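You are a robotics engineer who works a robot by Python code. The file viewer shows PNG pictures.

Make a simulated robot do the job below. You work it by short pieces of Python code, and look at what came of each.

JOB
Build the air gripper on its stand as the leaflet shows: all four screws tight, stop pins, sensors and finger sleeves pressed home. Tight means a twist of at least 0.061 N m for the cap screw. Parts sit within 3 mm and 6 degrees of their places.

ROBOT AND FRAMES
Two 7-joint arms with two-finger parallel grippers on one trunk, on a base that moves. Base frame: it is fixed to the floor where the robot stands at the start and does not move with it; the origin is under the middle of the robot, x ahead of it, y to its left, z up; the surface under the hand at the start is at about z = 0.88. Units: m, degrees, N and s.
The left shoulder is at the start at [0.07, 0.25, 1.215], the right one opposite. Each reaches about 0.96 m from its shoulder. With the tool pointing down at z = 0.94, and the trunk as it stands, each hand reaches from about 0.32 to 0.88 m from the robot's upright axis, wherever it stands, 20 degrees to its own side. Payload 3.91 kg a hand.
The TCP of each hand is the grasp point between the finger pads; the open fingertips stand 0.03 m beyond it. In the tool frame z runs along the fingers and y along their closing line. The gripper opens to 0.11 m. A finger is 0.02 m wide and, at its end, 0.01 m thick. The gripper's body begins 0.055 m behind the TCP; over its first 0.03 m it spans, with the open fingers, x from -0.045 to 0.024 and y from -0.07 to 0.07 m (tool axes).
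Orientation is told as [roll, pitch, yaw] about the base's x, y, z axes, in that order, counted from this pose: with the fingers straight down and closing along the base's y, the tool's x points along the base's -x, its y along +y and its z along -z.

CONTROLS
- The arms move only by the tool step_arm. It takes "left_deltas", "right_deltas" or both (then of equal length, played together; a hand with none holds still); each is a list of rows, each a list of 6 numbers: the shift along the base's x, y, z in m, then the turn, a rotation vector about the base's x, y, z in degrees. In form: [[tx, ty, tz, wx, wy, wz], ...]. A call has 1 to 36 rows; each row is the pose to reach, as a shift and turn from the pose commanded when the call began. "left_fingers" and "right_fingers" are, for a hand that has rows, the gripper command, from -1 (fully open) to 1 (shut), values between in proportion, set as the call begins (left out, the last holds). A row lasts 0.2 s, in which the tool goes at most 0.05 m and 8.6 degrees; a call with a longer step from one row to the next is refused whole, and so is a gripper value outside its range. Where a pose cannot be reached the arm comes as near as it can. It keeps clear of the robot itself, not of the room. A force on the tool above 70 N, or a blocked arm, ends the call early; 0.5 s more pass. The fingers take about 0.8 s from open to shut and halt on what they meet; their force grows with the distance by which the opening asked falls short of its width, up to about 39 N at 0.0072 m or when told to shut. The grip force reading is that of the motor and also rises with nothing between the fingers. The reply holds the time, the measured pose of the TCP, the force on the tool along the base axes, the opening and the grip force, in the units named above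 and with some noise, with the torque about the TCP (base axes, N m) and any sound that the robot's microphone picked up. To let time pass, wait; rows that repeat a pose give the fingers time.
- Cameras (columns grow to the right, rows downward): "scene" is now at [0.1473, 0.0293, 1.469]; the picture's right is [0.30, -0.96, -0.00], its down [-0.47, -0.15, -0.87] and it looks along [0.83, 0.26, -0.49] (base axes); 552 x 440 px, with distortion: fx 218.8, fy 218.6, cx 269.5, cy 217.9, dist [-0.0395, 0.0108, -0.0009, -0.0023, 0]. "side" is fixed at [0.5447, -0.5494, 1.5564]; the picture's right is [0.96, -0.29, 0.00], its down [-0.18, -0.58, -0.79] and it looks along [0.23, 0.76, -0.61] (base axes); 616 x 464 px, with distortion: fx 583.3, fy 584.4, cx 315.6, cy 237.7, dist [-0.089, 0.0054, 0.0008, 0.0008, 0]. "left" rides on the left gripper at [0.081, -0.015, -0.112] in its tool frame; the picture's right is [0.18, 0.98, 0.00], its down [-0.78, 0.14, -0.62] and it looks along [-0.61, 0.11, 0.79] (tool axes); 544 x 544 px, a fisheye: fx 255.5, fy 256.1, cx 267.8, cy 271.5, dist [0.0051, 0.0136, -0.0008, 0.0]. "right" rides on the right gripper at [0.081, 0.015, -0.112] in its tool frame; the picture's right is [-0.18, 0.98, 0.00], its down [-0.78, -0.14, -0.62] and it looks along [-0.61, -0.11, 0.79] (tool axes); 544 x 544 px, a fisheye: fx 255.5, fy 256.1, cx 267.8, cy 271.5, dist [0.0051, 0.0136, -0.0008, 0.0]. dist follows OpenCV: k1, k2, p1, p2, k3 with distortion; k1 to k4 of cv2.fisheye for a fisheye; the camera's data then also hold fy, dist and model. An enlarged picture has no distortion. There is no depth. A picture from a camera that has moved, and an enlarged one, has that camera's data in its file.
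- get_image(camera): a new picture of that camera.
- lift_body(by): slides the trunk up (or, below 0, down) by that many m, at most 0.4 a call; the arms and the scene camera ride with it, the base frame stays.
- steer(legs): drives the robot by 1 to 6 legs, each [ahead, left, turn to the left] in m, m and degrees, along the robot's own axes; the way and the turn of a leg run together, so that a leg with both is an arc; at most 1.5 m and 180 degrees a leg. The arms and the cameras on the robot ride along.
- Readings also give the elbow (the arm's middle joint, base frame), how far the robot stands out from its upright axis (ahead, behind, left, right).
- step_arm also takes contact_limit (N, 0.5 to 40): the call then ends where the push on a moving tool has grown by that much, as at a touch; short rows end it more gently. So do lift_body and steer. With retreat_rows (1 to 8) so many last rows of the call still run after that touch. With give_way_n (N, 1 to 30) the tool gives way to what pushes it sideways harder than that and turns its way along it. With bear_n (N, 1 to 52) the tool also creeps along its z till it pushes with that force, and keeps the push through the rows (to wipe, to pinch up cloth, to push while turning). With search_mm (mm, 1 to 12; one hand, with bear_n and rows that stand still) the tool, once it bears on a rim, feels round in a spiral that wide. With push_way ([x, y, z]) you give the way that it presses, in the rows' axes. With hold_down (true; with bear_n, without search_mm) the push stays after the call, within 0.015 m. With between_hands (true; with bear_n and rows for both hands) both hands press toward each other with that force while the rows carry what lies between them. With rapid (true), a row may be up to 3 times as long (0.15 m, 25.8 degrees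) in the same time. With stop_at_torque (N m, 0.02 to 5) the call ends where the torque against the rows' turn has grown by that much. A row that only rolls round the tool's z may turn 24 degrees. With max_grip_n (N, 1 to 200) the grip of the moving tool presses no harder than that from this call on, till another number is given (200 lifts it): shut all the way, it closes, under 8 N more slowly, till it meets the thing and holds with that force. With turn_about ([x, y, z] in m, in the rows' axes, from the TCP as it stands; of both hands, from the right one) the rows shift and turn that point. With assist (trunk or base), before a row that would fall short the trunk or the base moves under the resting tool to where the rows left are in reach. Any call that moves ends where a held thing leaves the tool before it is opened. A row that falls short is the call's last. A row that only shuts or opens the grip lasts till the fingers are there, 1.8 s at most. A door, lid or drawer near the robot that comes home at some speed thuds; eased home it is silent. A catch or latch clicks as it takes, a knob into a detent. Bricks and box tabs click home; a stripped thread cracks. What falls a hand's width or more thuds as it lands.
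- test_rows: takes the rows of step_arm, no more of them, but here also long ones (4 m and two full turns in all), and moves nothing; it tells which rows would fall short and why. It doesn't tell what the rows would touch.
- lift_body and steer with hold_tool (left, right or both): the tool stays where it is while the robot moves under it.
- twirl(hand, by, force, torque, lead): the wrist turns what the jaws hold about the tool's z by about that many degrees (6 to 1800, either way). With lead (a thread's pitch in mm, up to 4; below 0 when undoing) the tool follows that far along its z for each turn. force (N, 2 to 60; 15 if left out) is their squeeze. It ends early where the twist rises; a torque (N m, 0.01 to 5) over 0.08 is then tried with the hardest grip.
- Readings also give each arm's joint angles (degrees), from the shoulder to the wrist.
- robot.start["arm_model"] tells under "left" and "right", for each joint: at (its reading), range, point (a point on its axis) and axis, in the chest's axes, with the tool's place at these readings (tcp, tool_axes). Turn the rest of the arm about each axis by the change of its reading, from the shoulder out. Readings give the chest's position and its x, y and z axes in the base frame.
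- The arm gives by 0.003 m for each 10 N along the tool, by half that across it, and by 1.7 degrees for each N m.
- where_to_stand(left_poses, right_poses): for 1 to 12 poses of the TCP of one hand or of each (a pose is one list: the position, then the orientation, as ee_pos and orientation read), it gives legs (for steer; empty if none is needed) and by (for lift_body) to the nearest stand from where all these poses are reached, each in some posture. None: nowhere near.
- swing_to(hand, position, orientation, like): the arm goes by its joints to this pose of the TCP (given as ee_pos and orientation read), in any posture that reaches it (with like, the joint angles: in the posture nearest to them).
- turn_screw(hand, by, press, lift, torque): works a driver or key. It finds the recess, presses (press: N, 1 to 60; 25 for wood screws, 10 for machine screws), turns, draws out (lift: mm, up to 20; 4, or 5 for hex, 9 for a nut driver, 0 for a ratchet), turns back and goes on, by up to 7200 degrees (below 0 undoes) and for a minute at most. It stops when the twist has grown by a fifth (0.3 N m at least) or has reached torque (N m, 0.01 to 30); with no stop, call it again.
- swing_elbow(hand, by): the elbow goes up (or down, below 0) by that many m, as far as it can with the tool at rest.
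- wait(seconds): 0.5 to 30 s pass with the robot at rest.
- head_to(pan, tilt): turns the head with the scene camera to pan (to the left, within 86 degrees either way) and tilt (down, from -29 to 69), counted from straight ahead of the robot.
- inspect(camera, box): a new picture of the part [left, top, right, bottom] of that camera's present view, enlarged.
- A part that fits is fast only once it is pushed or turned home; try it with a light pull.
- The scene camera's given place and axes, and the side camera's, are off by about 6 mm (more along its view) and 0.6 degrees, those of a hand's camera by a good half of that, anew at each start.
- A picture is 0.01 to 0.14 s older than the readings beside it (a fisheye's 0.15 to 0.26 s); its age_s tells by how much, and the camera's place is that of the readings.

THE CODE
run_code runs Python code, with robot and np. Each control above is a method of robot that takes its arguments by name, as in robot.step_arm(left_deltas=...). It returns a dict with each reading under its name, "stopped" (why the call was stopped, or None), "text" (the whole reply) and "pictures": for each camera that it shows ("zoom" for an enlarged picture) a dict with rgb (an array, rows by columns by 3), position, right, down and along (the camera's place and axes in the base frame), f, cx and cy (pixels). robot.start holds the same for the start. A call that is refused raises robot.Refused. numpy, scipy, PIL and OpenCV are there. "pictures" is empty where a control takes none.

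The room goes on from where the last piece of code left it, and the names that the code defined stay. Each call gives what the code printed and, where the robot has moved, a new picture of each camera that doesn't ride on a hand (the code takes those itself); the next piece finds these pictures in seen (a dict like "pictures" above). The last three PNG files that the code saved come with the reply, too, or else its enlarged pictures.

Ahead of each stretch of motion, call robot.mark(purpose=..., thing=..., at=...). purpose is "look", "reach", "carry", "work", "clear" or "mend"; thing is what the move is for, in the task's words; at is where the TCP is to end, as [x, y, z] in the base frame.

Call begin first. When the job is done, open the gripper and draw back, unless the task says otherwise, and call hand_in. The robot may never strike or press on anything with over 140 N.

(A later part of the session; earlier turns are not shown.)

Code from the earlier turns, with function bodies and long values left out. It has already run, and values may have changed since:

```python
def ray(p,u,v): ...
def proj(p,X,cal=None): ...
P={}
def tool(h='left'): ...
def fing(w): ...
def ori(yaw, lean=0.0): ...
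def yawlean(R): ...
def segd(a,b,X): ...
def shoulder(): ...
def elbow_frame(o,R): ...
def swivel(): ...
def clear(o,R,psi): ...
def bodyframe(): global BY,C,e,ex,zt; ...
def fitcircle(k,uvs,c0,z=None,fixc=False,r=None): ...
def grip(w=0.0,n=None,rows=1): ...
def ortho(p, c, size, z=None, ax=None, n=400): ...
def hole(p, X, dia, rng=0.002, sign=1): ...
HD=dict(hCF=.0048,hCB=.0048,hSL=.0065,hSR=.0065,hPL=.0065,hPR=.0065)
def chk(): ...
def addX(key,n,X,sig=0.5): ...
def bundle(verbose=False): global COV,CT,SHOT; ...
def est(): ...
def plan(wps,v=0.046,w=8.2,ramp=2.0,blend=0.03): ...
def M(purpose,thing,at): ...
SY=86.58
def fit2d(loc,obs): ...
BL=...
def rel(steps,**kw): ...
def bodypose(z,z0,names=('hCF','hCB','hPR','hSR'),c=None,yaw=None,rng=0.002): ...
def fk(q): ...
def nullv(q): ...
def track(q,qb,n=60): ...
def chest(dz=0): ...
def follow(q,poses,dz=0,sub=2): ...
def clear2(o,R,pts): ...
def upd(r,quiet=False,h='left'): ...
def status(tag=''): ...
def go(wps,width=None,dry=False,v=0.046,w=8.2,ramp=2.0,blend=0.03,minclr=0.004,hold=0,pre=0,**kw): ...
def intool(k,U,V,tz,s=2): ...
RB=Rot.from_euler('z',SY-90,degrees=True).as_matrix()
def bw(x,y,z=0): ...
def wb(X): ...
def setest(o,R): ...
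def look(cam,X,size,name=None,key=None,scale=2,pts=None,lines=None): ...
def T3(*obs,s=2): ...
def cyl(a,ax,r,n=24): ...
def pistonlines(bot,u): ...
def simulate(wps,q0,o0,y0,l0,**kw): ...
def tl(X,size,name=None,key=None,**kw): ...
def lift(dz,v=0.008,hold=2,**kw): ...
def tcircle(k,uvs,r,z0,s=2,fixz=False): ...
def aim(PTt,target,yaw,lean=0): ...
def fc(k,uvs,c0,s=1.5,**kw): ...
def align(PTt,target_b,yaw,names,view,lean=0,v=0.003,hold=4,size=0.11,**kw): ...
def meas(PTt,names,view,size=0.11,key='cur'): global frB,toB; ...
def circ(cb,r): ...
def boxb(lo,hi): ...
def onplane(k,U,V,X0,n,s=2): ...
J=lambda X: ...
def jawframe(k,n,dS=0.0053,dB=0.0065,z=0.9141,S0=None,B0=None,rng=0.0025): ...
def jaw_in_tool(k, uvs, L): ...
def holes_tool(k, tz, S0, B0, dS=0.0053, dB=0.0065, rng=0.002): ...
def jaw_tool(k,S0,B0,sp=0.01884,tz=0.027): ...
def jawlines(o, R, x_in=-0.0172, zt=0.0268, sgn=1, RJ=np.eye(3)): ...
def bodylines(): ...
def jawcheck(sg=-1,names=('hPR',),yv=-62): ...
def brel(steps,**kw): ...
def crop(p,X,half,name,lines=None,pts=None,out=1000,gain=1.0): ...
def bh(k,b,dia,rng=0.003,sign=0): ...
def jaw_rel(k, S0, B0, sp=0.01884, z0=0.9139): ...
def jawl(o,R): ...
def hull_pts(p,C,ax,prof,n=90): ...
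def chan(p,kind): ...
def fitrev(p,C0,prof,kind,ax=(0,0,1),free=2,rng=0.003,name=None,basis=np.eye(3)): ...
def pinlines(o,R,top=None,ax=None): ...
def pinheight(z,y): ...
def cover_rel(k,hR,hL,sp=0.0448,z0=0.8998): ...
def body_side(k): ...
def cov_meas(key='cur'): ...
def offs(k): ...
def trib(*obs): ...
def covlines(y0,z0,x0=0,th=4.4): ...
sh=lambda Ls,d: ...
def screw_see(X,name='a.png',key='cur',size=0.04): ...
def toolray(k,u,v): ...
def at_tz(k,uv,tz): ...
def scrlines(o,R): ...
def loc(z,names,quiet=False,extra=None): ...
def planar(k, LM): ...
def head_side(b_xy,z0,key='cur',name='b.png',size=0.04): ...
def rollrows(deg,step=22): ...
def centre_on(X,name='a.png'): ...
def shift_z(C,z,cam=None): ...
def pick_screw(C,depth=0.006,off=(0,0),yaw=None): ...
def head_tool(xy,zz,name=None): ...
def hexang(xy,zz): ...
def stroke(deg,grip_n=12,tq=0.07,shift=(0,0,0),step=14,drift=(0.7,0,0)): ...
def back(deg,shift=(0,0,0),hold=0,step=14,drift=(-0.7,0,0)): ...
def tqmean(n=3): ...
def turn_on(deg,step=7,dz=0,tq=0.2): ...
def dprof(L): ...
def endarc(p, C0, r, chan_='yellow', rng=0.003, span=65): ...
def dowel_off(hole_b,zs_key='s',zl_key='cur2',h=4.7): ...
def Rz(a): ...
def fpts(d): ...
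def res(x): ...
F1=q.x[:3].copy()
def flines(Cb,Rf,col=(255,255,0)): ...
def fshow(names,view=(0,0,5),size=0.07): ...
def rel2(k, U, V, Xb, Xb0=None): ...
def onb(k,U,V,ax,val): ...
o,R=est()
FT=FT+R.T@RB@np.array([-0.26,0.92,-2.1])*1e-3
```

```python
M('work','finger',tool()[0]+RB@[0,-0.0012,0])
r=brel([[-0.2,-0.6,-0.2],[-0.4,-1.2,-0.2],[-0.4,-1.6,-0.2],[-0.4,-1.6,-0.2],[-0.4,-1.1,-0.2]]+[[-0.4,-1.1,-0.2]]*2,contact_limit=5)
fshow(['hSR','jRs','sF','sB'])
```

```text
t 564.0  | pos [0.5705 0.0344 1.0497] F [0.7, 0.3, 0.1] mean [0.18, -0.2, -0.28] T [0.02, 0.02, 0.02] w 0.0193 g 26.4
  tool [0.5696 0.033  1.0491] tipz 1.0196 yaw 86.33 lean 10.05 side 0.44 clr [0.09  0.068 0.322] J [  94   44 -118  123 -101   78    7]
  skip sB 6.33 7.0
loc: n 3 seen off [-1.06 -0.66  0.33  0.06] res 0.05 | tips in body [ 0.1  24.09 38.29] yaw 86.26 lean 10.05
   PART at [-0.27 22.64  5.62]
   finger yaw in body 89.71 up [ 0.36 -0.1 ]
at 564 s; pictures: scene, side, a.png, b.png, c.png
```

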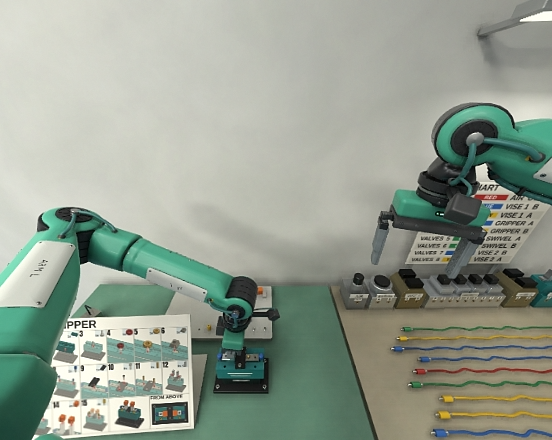

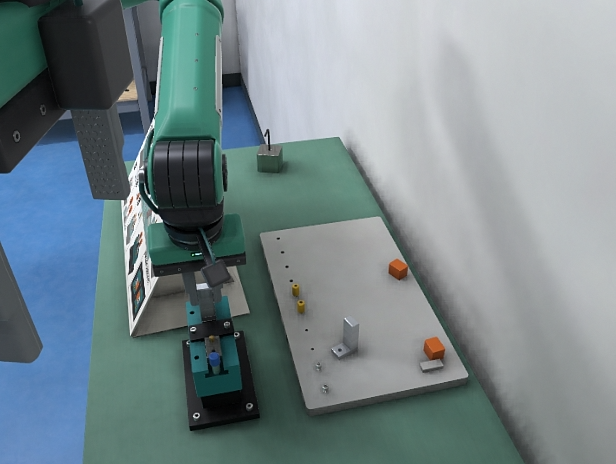

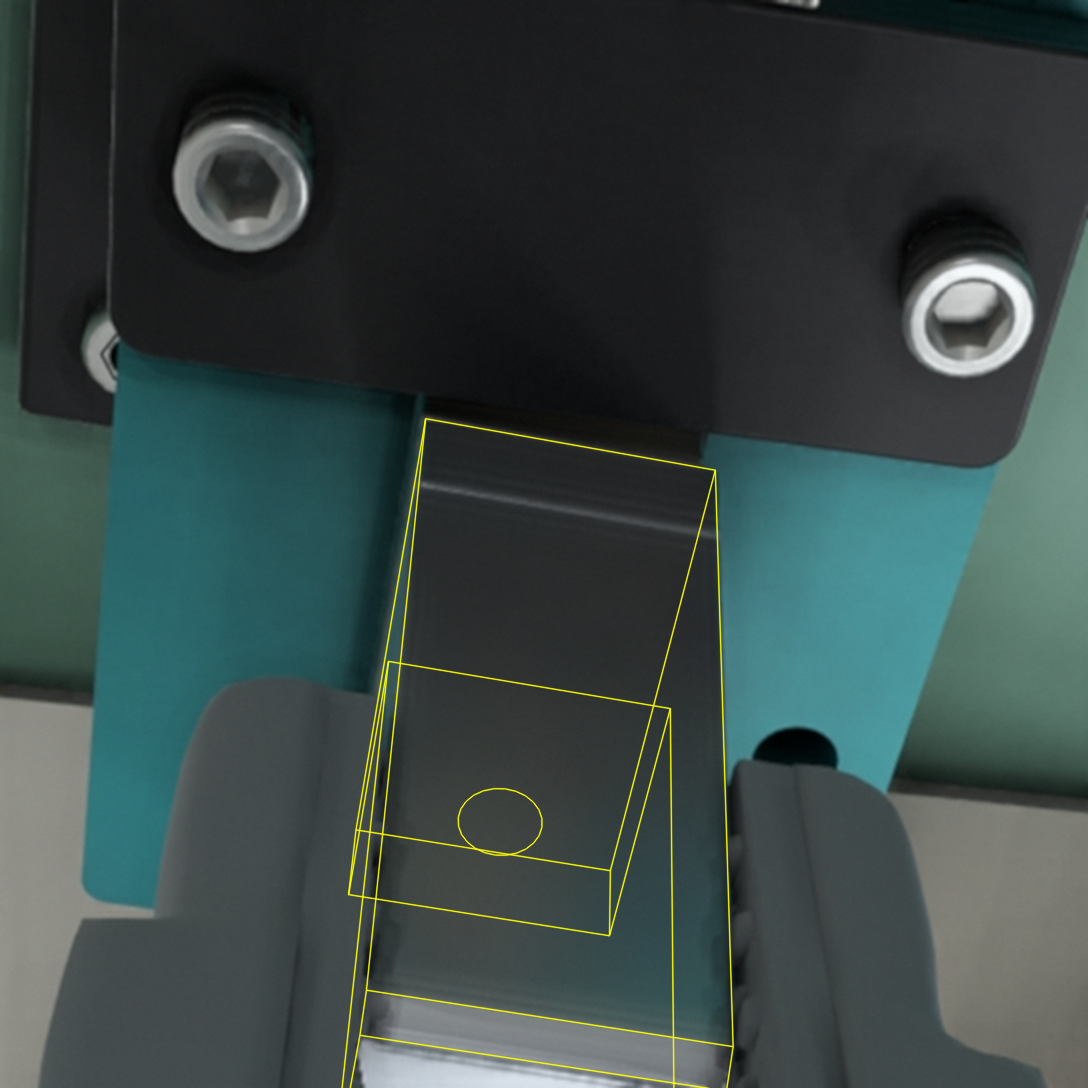

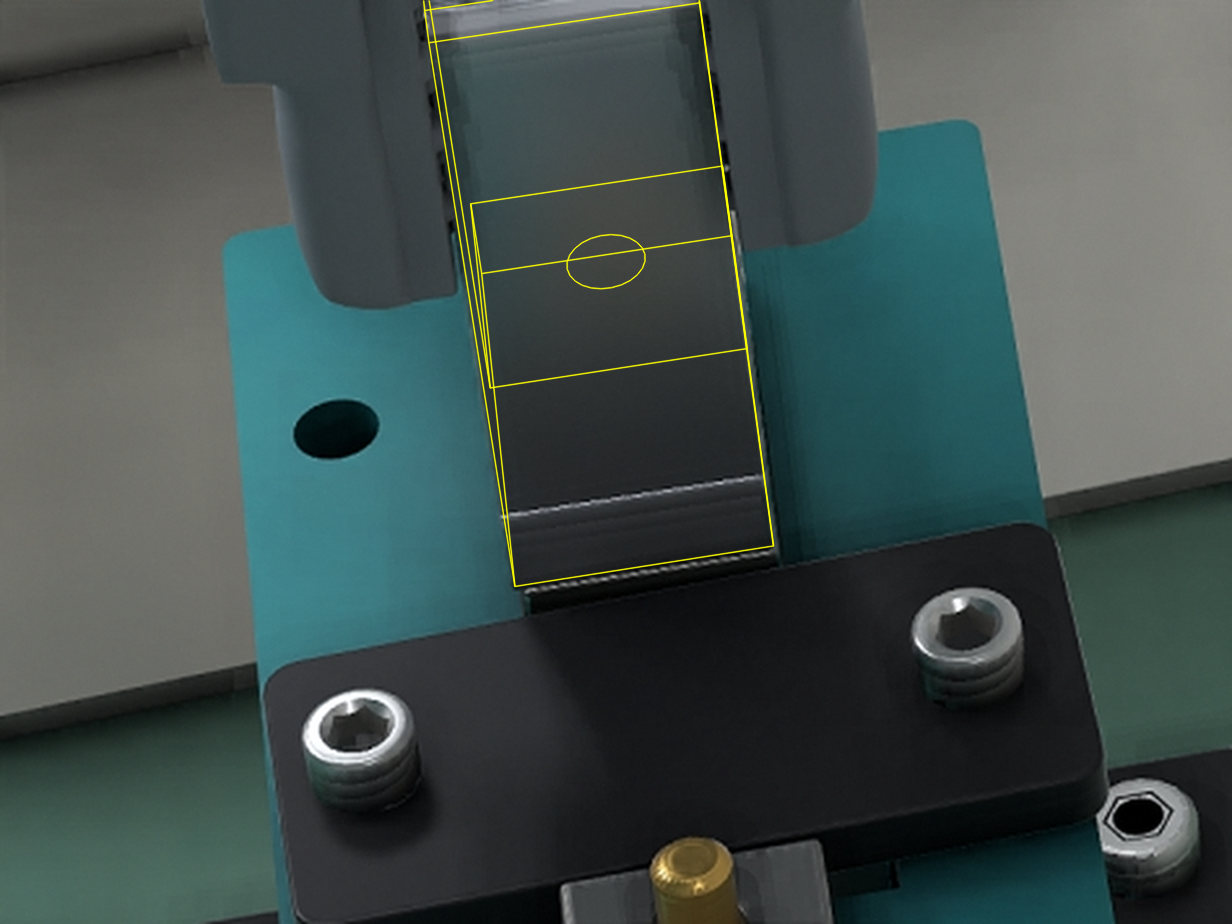

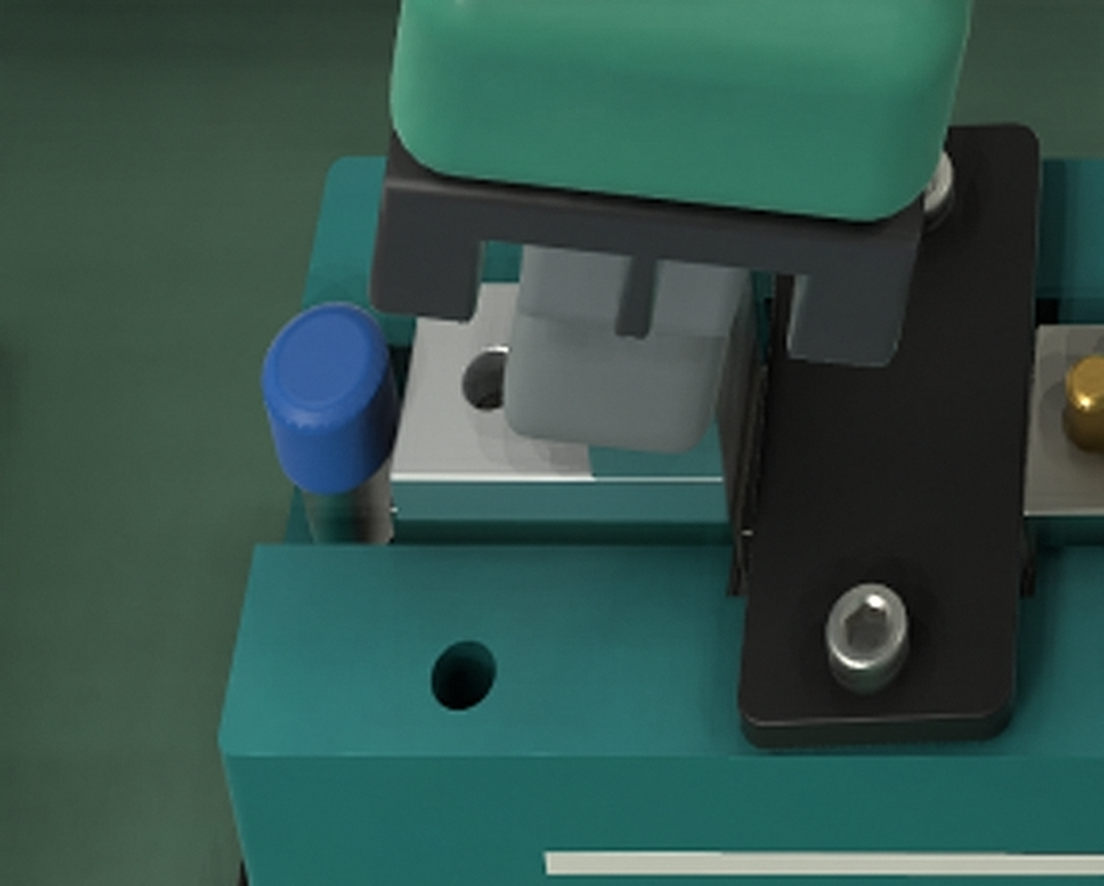

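```python
o,R=est()
yw=F1[2]-180; LEAN=0; top=np.array([F1[0],F1[1],0.8952+0.0575]); Rg=ori(yw,LEAN)
g=top+[0,0,-0.014]-Rg[:,2]*0.019
M('clear','finger',o+[0,0,0.035]); M('reach','finger',g)
wps=[(o+[0,0,0.04],SY,10),([0.68,0.015,1.085],50,4),(g+[0,0,0.06],yw,LEAN),(g+[0,0,0.031],yw,LEAN)]
go(wps,width=0.033,pre=2,v=0.028,ramp=3,blend=[0.012,0.05,0.02],hold=4,max_grip_n=200)
Cb=np.array([F1[0],F1[1],0.8952])
z=look('left',Cb+[0,0,0.03],0.09,'a.png','cur',lines=flines(Cb,Rz(F1[2])))
look('side',bw(0,10,15),0.12,'b.png','sB')
look('scene',bw(0,10,15),0.13,'c.png','cB')
for n in ['hSL','hSR','jRs']: print(n,bh('sB',BL[n]*1e3,HD[n]),bh('cB',BL[n]*1e3,HD[n]))
print('foot hole',bh('cB',(0.8,40.7,12.2),0.006))
```

```text
t 568.5  | pos [0.7669 0.0024 0.9889] F [0.4, 0.7, 0.1] mean [-0.07, 0.09, -0.1] T [-0.02, 0.0, -0.01] w 0.0335 g 0.1
  tool [0.7675 0.0017 0.9887] tipz 0.9587 yaw 18.25 lean -0.17 side -0.28 clr [0.099 0.157 0.133] J [  86   39 -113   86  -91   64  -94]
   miss mm [-0.75 -1.89  0.01]
hSL (array([-22.42,  41.76,   0.  ]), np.float64(6.48), np.float64(12.0)) (array([-21.56,  40.85,   0.  ]), np.float64(6.52), np.float64(9.6))
hSR (array([-22.41, -42.28,   0.  ]), np.float64(6.5), np.float64(12.7)) (array([-21.64, -43.21,   0.  ]), np.float64(6.52), np.float64(9.5))
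jRs (array([  0.27, -40.33,   4.7 ]), np.float64(5.74), np.float64(10.8)) (array([  1.26, -41.5 ,   4.7 ]), np.float64(5.51), np.float64(9.7))
foot hole (array([ 0.83, 40.71, 12.2 ]), np.float64(6.07), np.float64(11.4))
at 568 s; pictures: scene, side, a.png, b.png, c.png
```

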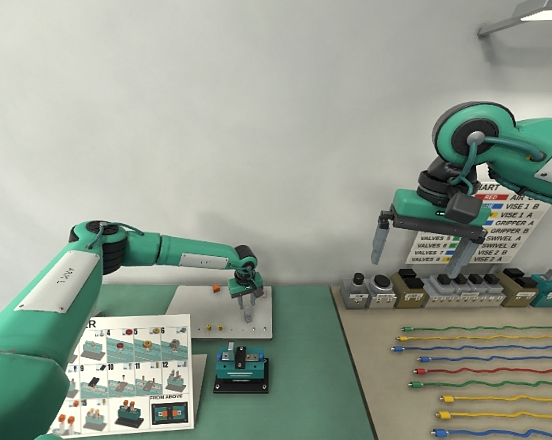

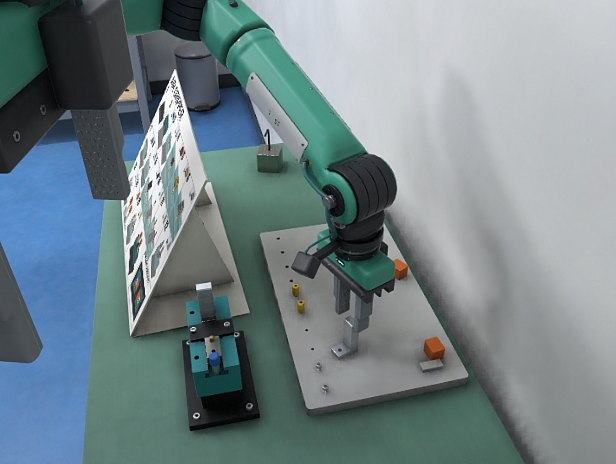

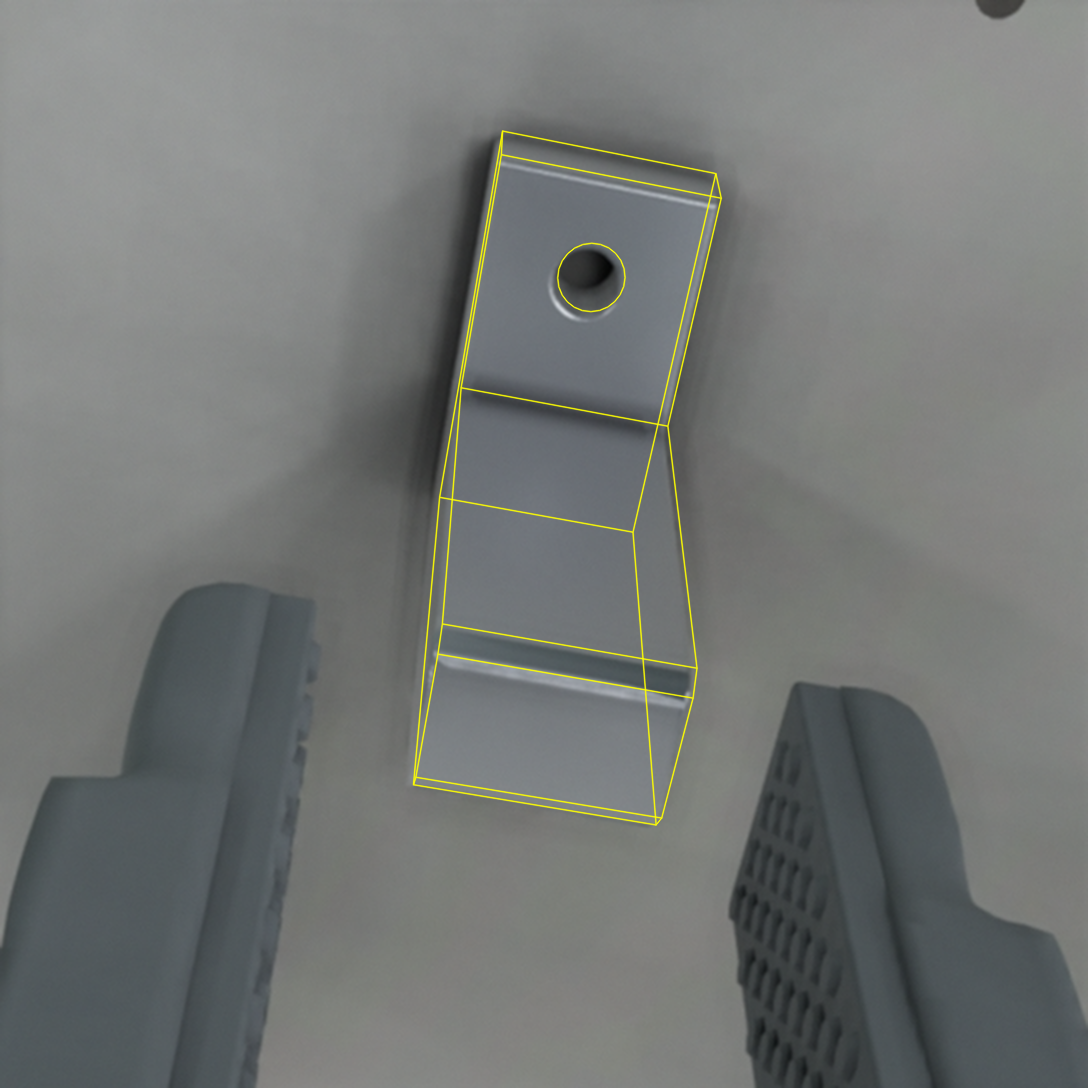

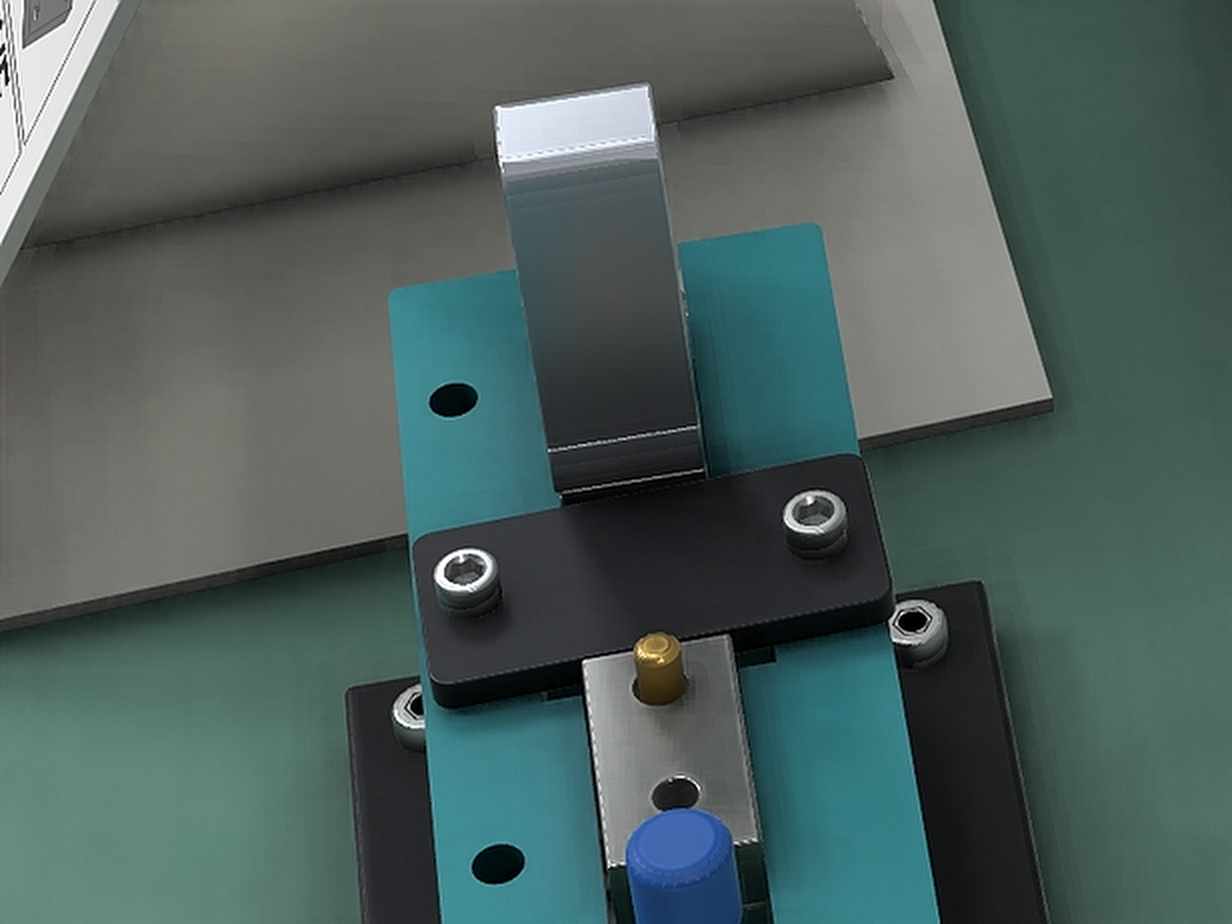

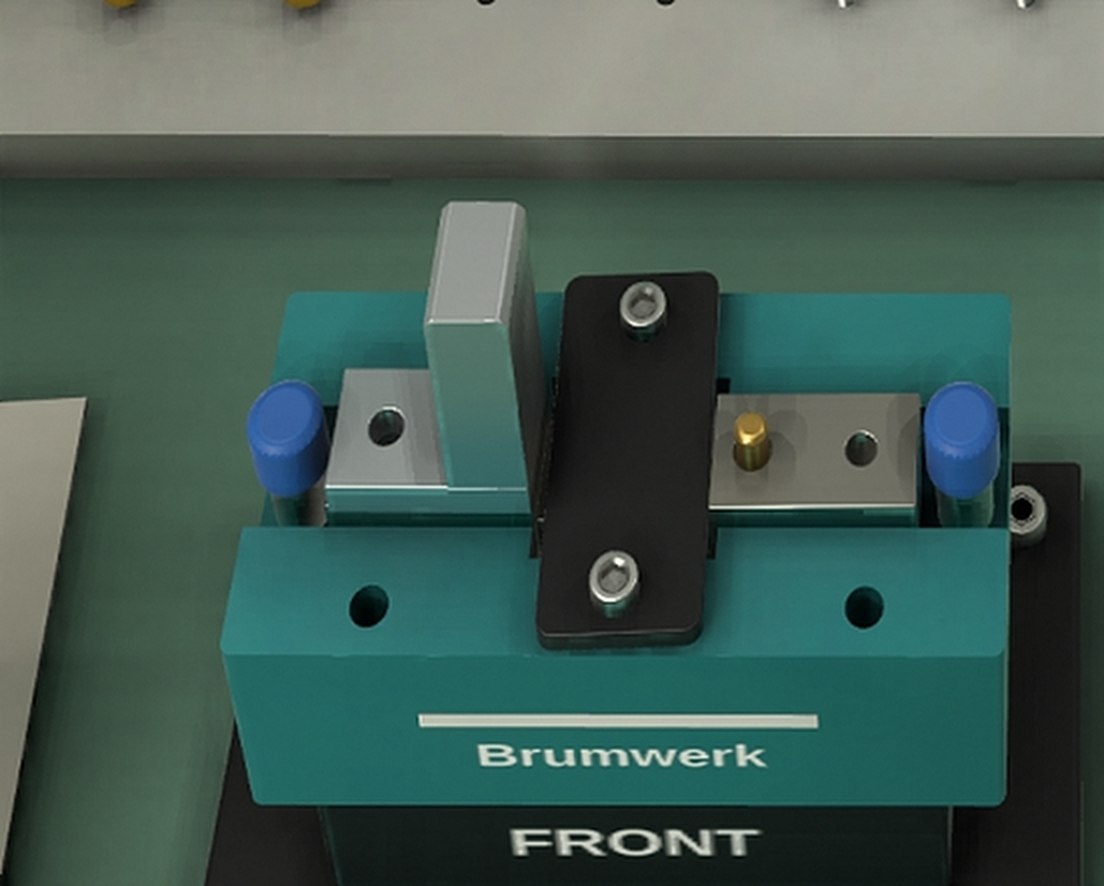

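```python
BL['fLs']=np.array([0.0,0.0419,0.0122]); HD['fLs']=0.006
dl=Rz(F1[2])@[-0.0005,0.0003,0]
go([(g+dl,yw,LEAN)],v=0.009,hold=2)
z=look('left',Cb+[0,0,0.03],0.09,'c.png','cur',lines=flines(Cb+dl,Rz(F1[2])))
grip(0,30)
o,R=tool(); FT=(Cb+dl-o)@R; FT[1]=0; FR=R.T@Rz(F1[2]); print(FT*1e3)
M('carry','finger',bw(0,-22,4.7)-ori(SY,LEAN)@FT)
lift(0.02,v=0.006,hold=2)
o,R=tool()
z=look('left',o+R@FT+[0,0,0.025],0.09,'a.png','cur',lines=flines(o+R@FT,R@FR))
zs=look('side',o+R@FT+[0,0,0.02],0.08,'b.png','s',lines=flines(o+R@FT,R@FR))
```

```text
t 570.1  | pos [0.769  0.0036 0.9578] F [-0.4, 0.3, -0.2] mean [0.2, 0.07, 0.23] T [0.01, -0.04, 0.03] w 0.0335 g 0.1
  tool [0.7699 0.0035 0.9564] tipz 0.9264 yaw 17.82 lean -0.09 side 0.23 clr [0.083 0.159 0.13 ] J [  83   38 -114   83  -92   62  -95]
   miss mm [ 1.03  0.01 -1.34]
t 571.1  | pos [0.7688 0.0041 0.9576] F [0.9, -0.3, 0.3] mean [-0.11, 0.02, 0.15] T [-0.04, -0.01, -0.01] w 0.0194 g 27.1
  tool [0.7703 0.0034 0.9575] tipz 0.9275 yaw 17.84 lean 0.05 side 0.17 clr [0.084 0.159 0.131] J [  83   38 -114   83  -93   62  -95]
[ 1.447   0.     62.3357]
t 572.8  | pos [0.7689 0.0032 0.9783] F [1.0, -0.6, 0.0] mean [0.11, -0.43, -0.48] T [0.01, 0.01, 0.0] w 0.0194 g 26.9
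  tool [0.7686 0.0047 0.9776] tipz 0.9476 yaw 17.82 lean 0.02 side 0.19 clr [0.094 0.157 0.132] J [  85   38 -114   85  -92   63  -94]
   miss mm [-1.75  1.3   0.07]
at 573 s; pictures: scene, side, c.png, a.png, b.png
```

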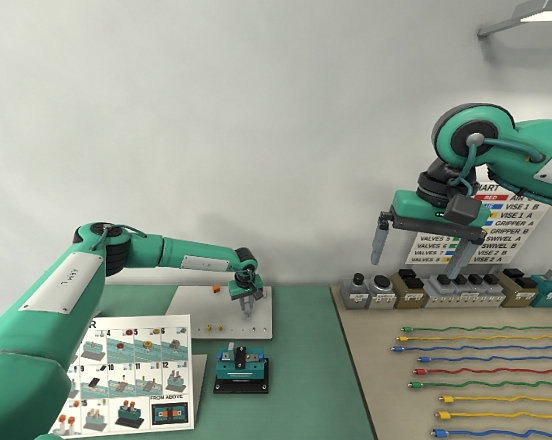

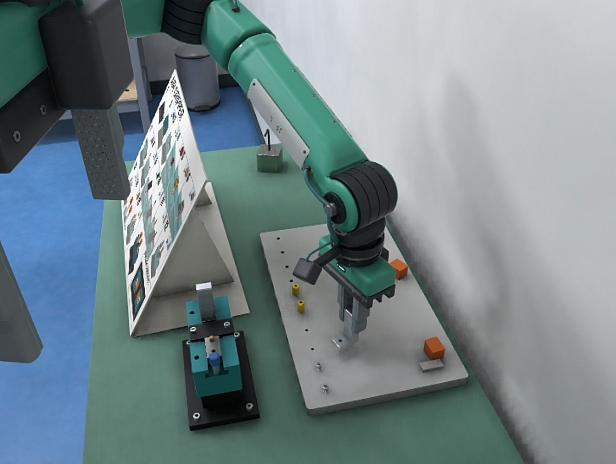

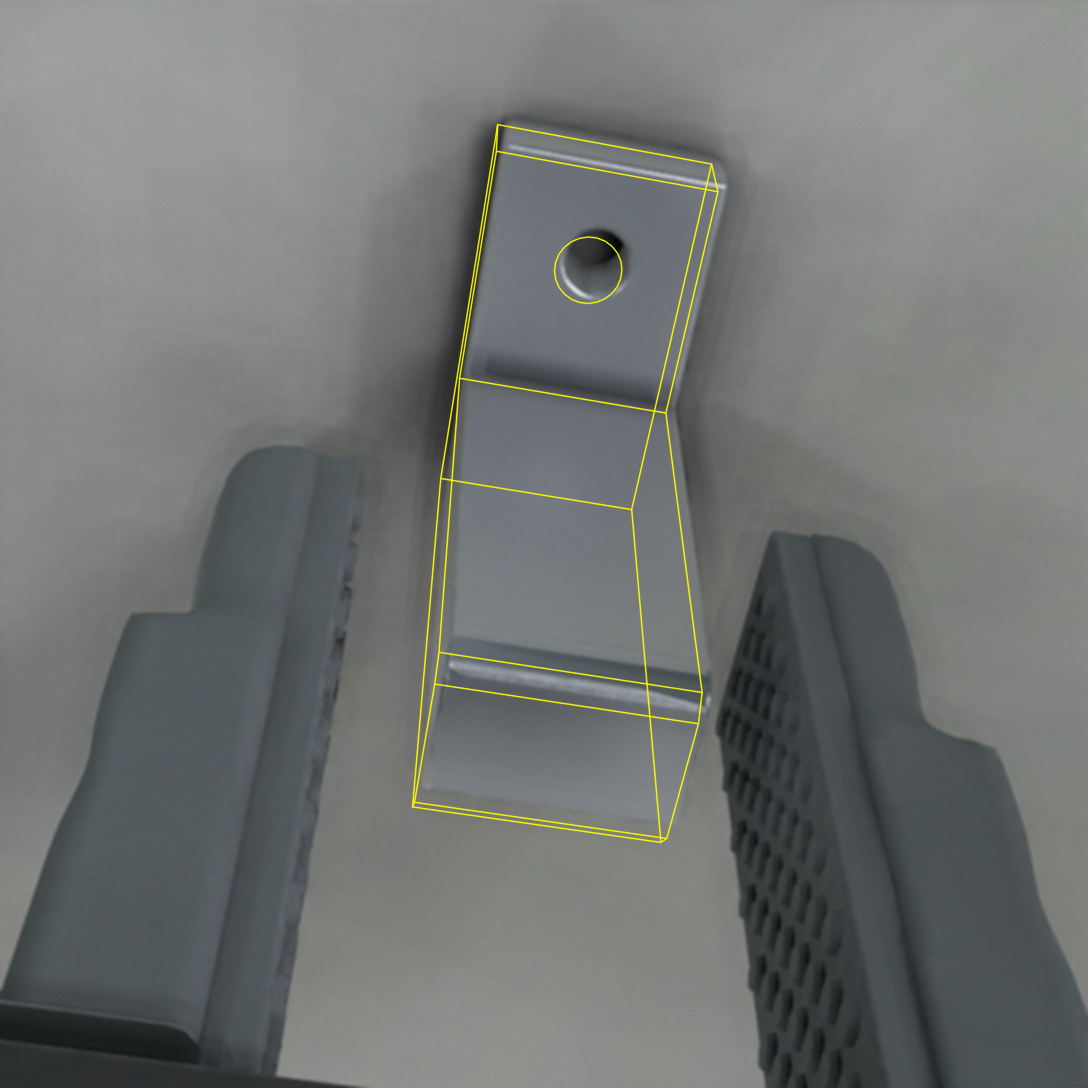

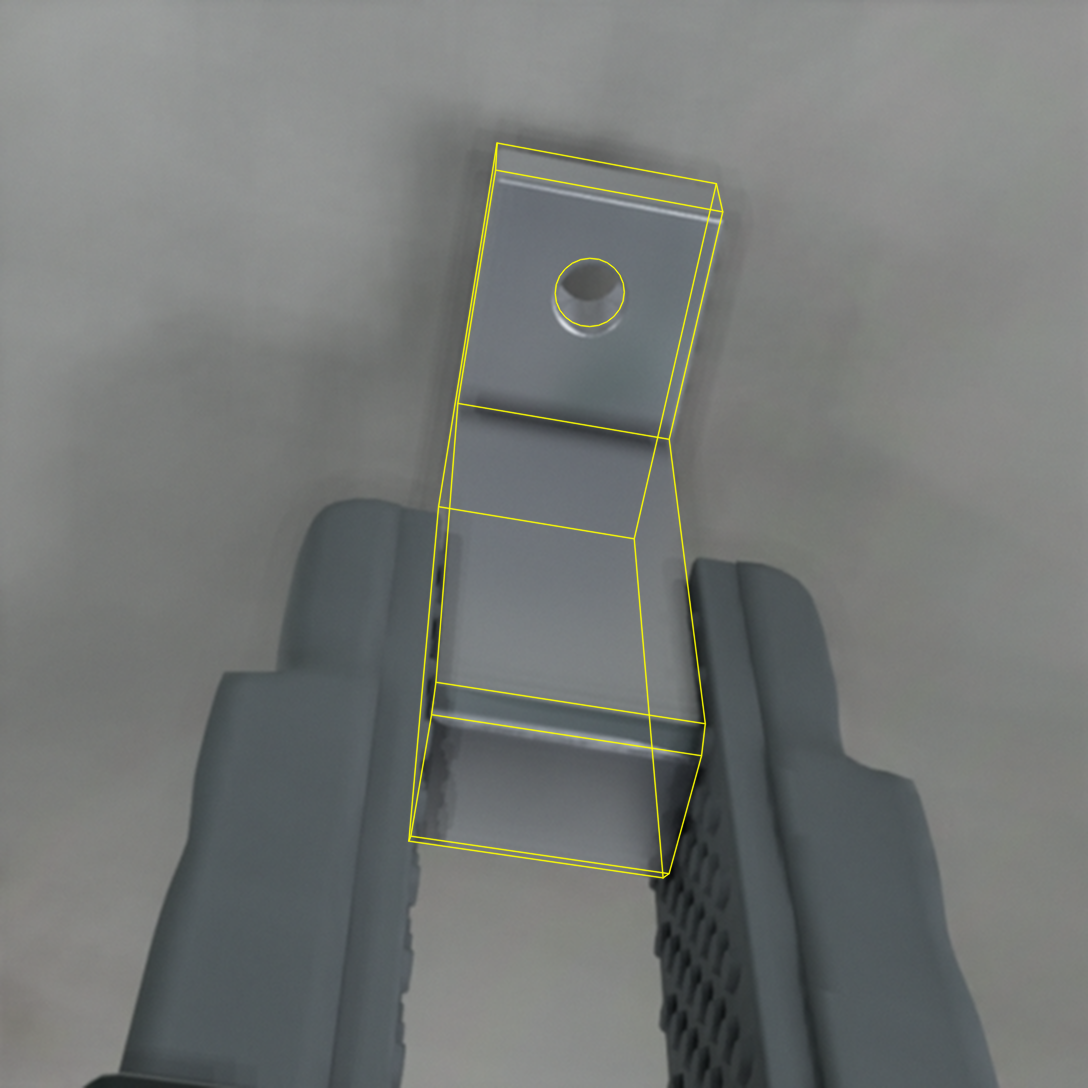

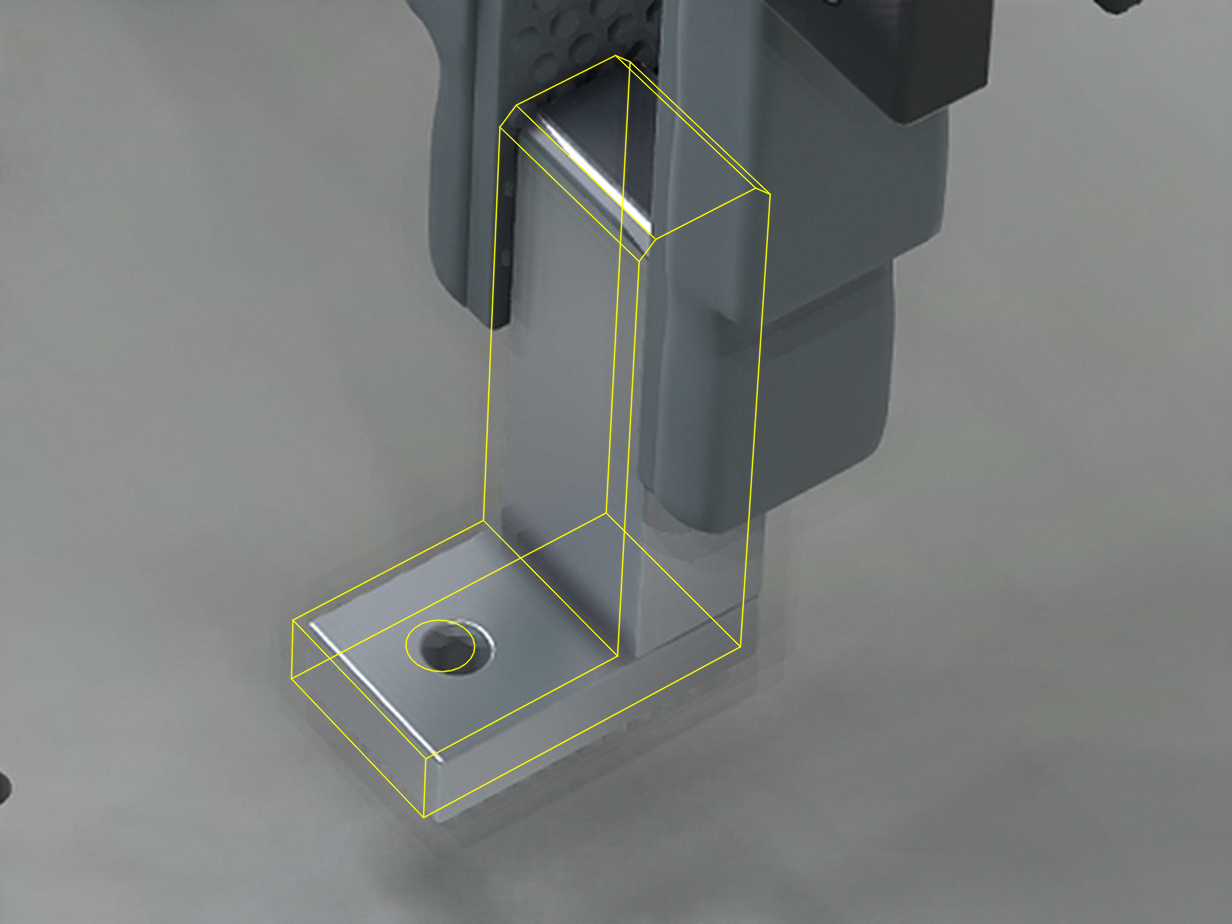

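```python
FT=FT+[-0.0007,0,0.0003]
tg=bw(0.3,-21.6,17.5)-ori(SY,LEAN)@FT
wps=[(o+[-0.003,0,0.05],yw+4,LEAN),([0.70,-0.010,1.085],55,LEAN),(tg+[0.01,0,0.02],SY-2,LEAN),(tg,SY,LEAN)]
go(wps,v=0.02,w=7,ramp=3,blend=[0.03,0.05,0.015],hold=4)
fshow(['hSR','hSL','sF','sB','jRs'],view=(0,-15,5))
```

```text
t 577.1  | pos [ 0.5685 -0.0057  1.0605] F [0.4, -0.6, 0.2] mean [-0.07, 0.07, -0.78] T [0.01, 0.02, 0.02] w 0.0194 g 26.8
  tool [ 0.5698 -0.0076  1.0596] tipz 1.0296 yaw 86.56 lean 0.29 side -0.16 clr [0.101 0.097 0.32 ] J [  93   44 -115  123 -101   70    8]
   miss mm [ 1.46 -1.92  0.05]
  skip sF 5.55 2.3
loc: n 4 seen off [ 0.38 -2.46  0.53  0.05] res 1.15 | tips in body [  1.41 -20.09  48.06] yaw 86.51 lean 0.29
   PART at [  1.5  -20.68  17.02]
   finger yaw in body -89.94 up [-0.33 -0.24]
at 577 s; pictures: scene, side, a.png, b.png, c.png
```

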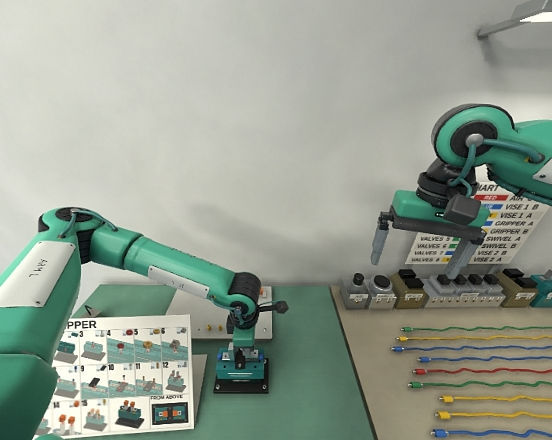

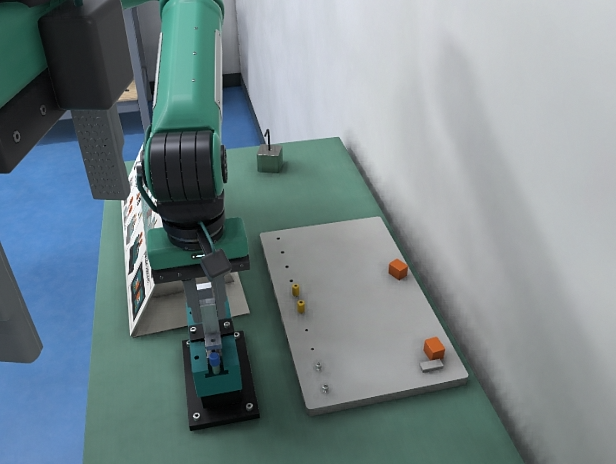

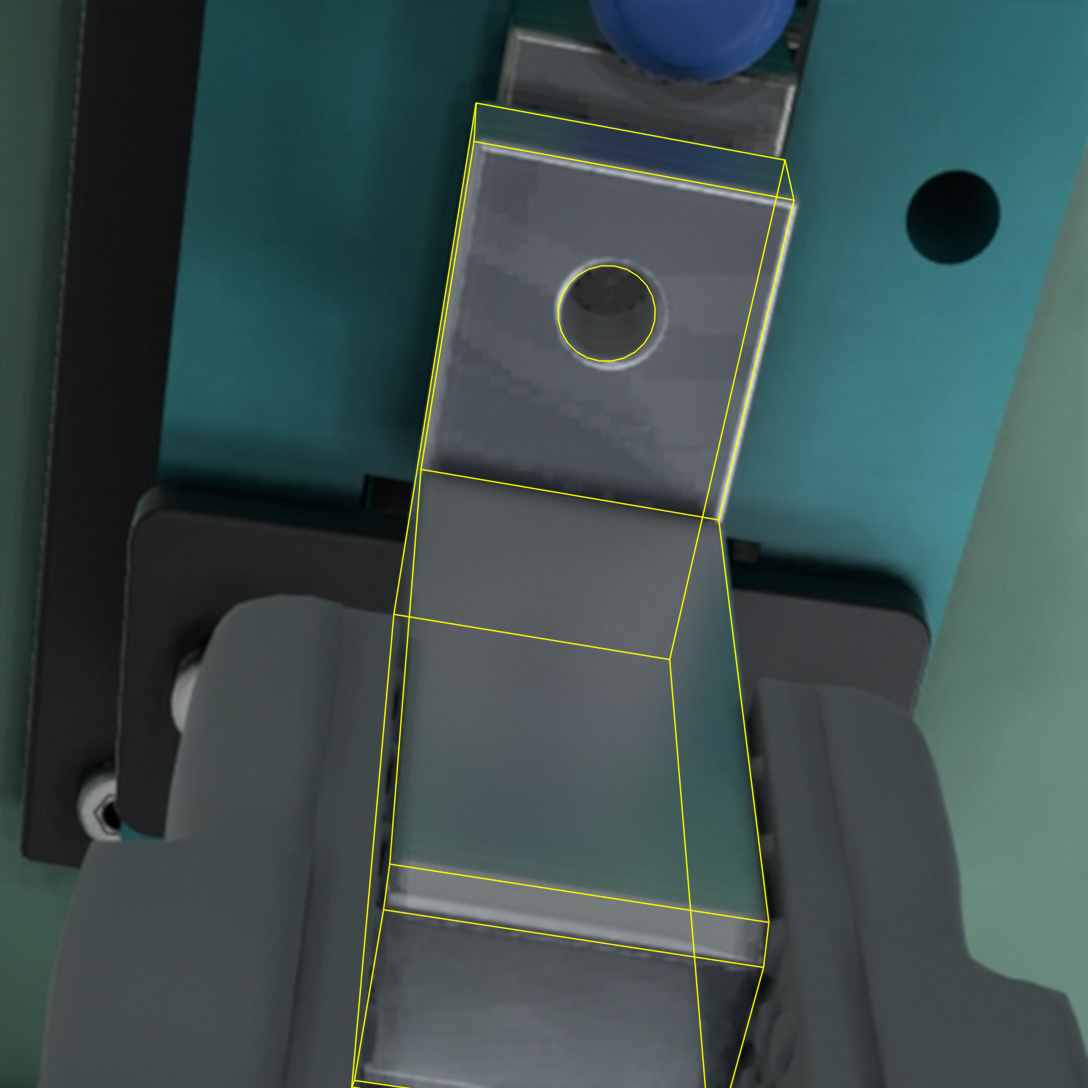

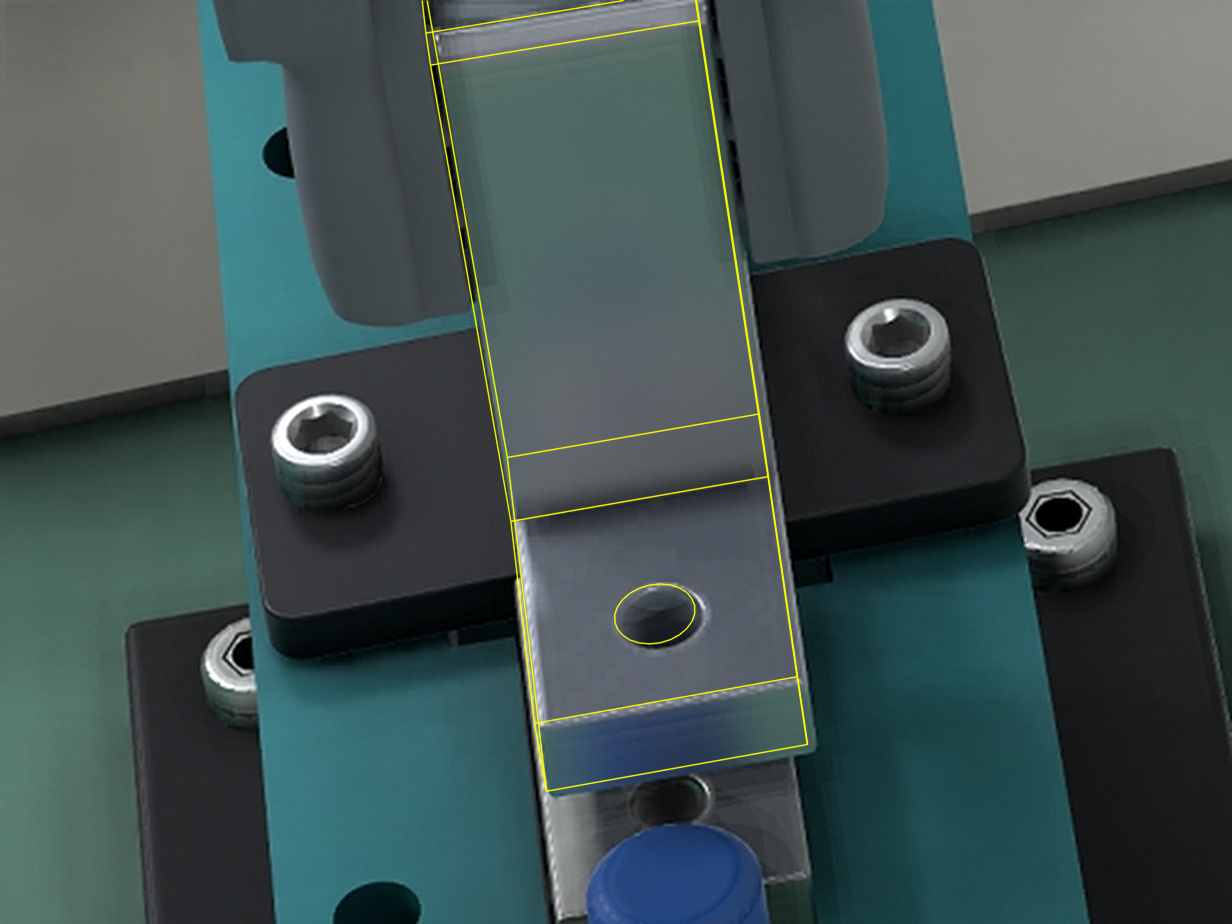

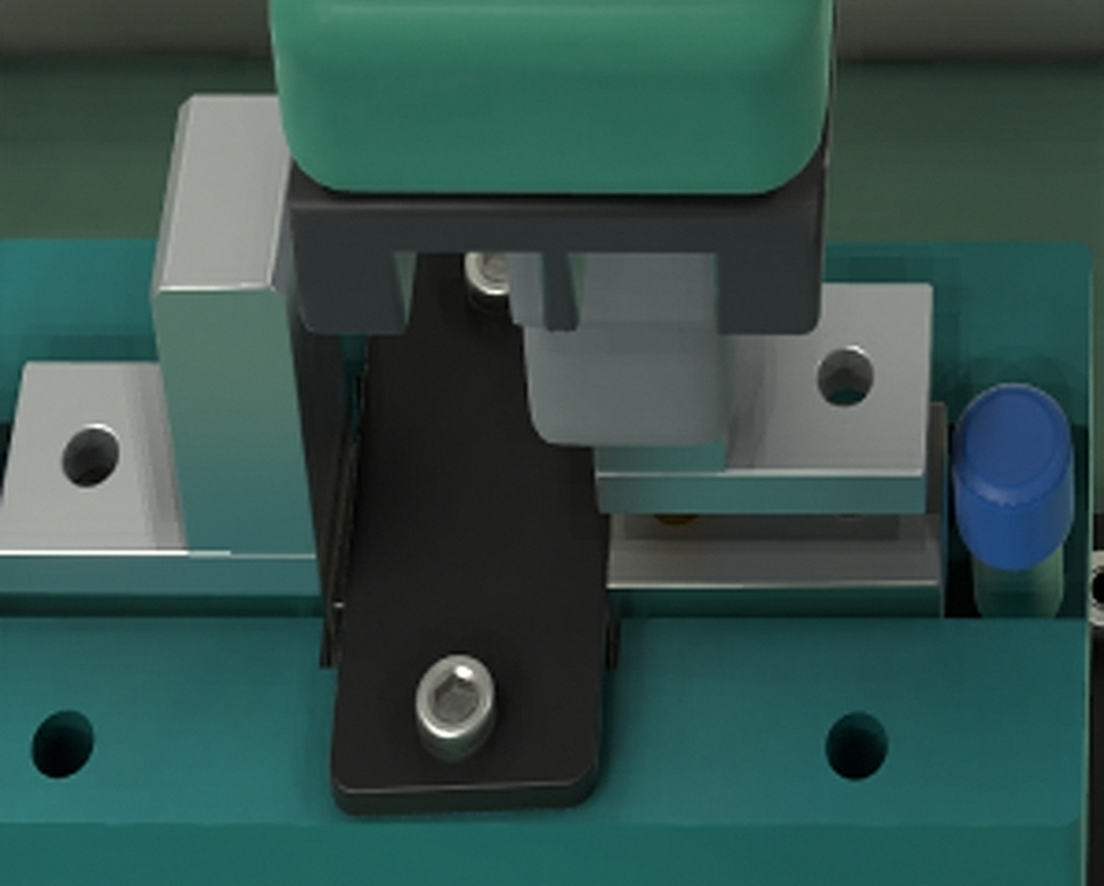

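```python
def tri_hole(b0,dia,ks='s',kc='c',ref='hSR',sign=0):
    rays=[]
    for k in (ks,kc):
        Xr,d,s=hole(P[k],bw(*(BL[ref]*1e3)),HD[ref],0.003,sign=1); off=wb(Xr)-BL[ref]*1e3
        if s<8: off=np.array([0,-0.35,0]) if k==ks else np.array([0.8,-1.25,0])
        X,d,s2=hole(P[k],bw(*(np.array(b0)+off)),dia,0.003,sign=sign); c,dd=ray(P[k],*proj(P[k],X)[0]); rays.append((wb(c)-off,RB.T@dd)); print('   ',k,'ref off',off.round(2),round(s,1),'d %.2f s %.1f'%(d*1e3,s2))
    A=sum(np.eye(3)-np.outer(d,d) for c,d in rays); b=sum((np.eye(3)-np.outer(d,d))@c for c,d in rays); X=np.linalg.solve(A,b)
    print('   hole at',X.round(2),'miss %.2f'%np.linalg.norm(np.cross(X-rays[0][0],rays[0][1]))); return X
Xh=tri_hole((1.6,-39.7,24.5),0.0062)
print('jaw hole (side)',bh('s',BL['jRs']*1e3,0.0057))
```

```text
s ref off [ 0.04 -0.44  0.  ] 8.2 d 5.99 s 8.8
    c ref off [ 0.54 -1.4   0.  ] 10.4 d 5.96 s 9.9
   hole at [  1.93 -39.89  24.42] miss 0.01
jaw hole (side) (array([  0.67, -40.54,   4.7 ]), np.float64(5.14), np.float64(6.7))
at 577 s; pictures: none, as the robot has not moved
```

```python
brel([[-0.8,-0.4,-0.6],[-1.5,-0.8,-1.8],[-1.6,-0.8,-3.0]]+[[-1.6,-0.8,-3.3]]*4,contact_limit=4)
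fshow(['hSR','hSL','sB'],view=(0,-15,5))
Xh=tri_hole((0.3,-40.7,21.1),0.006)
```

```text
t 578.7  | pos [ 0.5675 -0.0056  1.058 ] F [0.9, 0.0, -0.4] mean [-0.26, 0.0, -0.41] T [-0.02, 0.0, -0.02] w 0.0194 g 27.2
  tool [ 0.5668 -0.0077  1.0578] tipz 1.0278 yaw 86.68 lean 0.35 side -0.17 clr [0.1   0.097 0.323] J [  93   44 -115  123 -102   70    8]
loc: n 3 seen off [-0.64 -2.41  2.43 -0.12] res 0.84 | tips in body [ -0.44 -20.31  44.35] yaw 86.80 lean 0.35
   PART at [ -0.35 -20.86  13.31]
   finger yaw in body -89.66 up [-0.33 -0.31]
    s ref off [ 0.03 -0.51  0.  ] 13.9 d 6.03 s 9.0
    c ref off [ 0.64 -1.31  0.  ] 10.3 d 6.00 s 9.5
   hole at [ -0.07 -40.28  20.95] miss 0.03
at 579 s; pictures: scene, side, a.png, b.png, c.png
```

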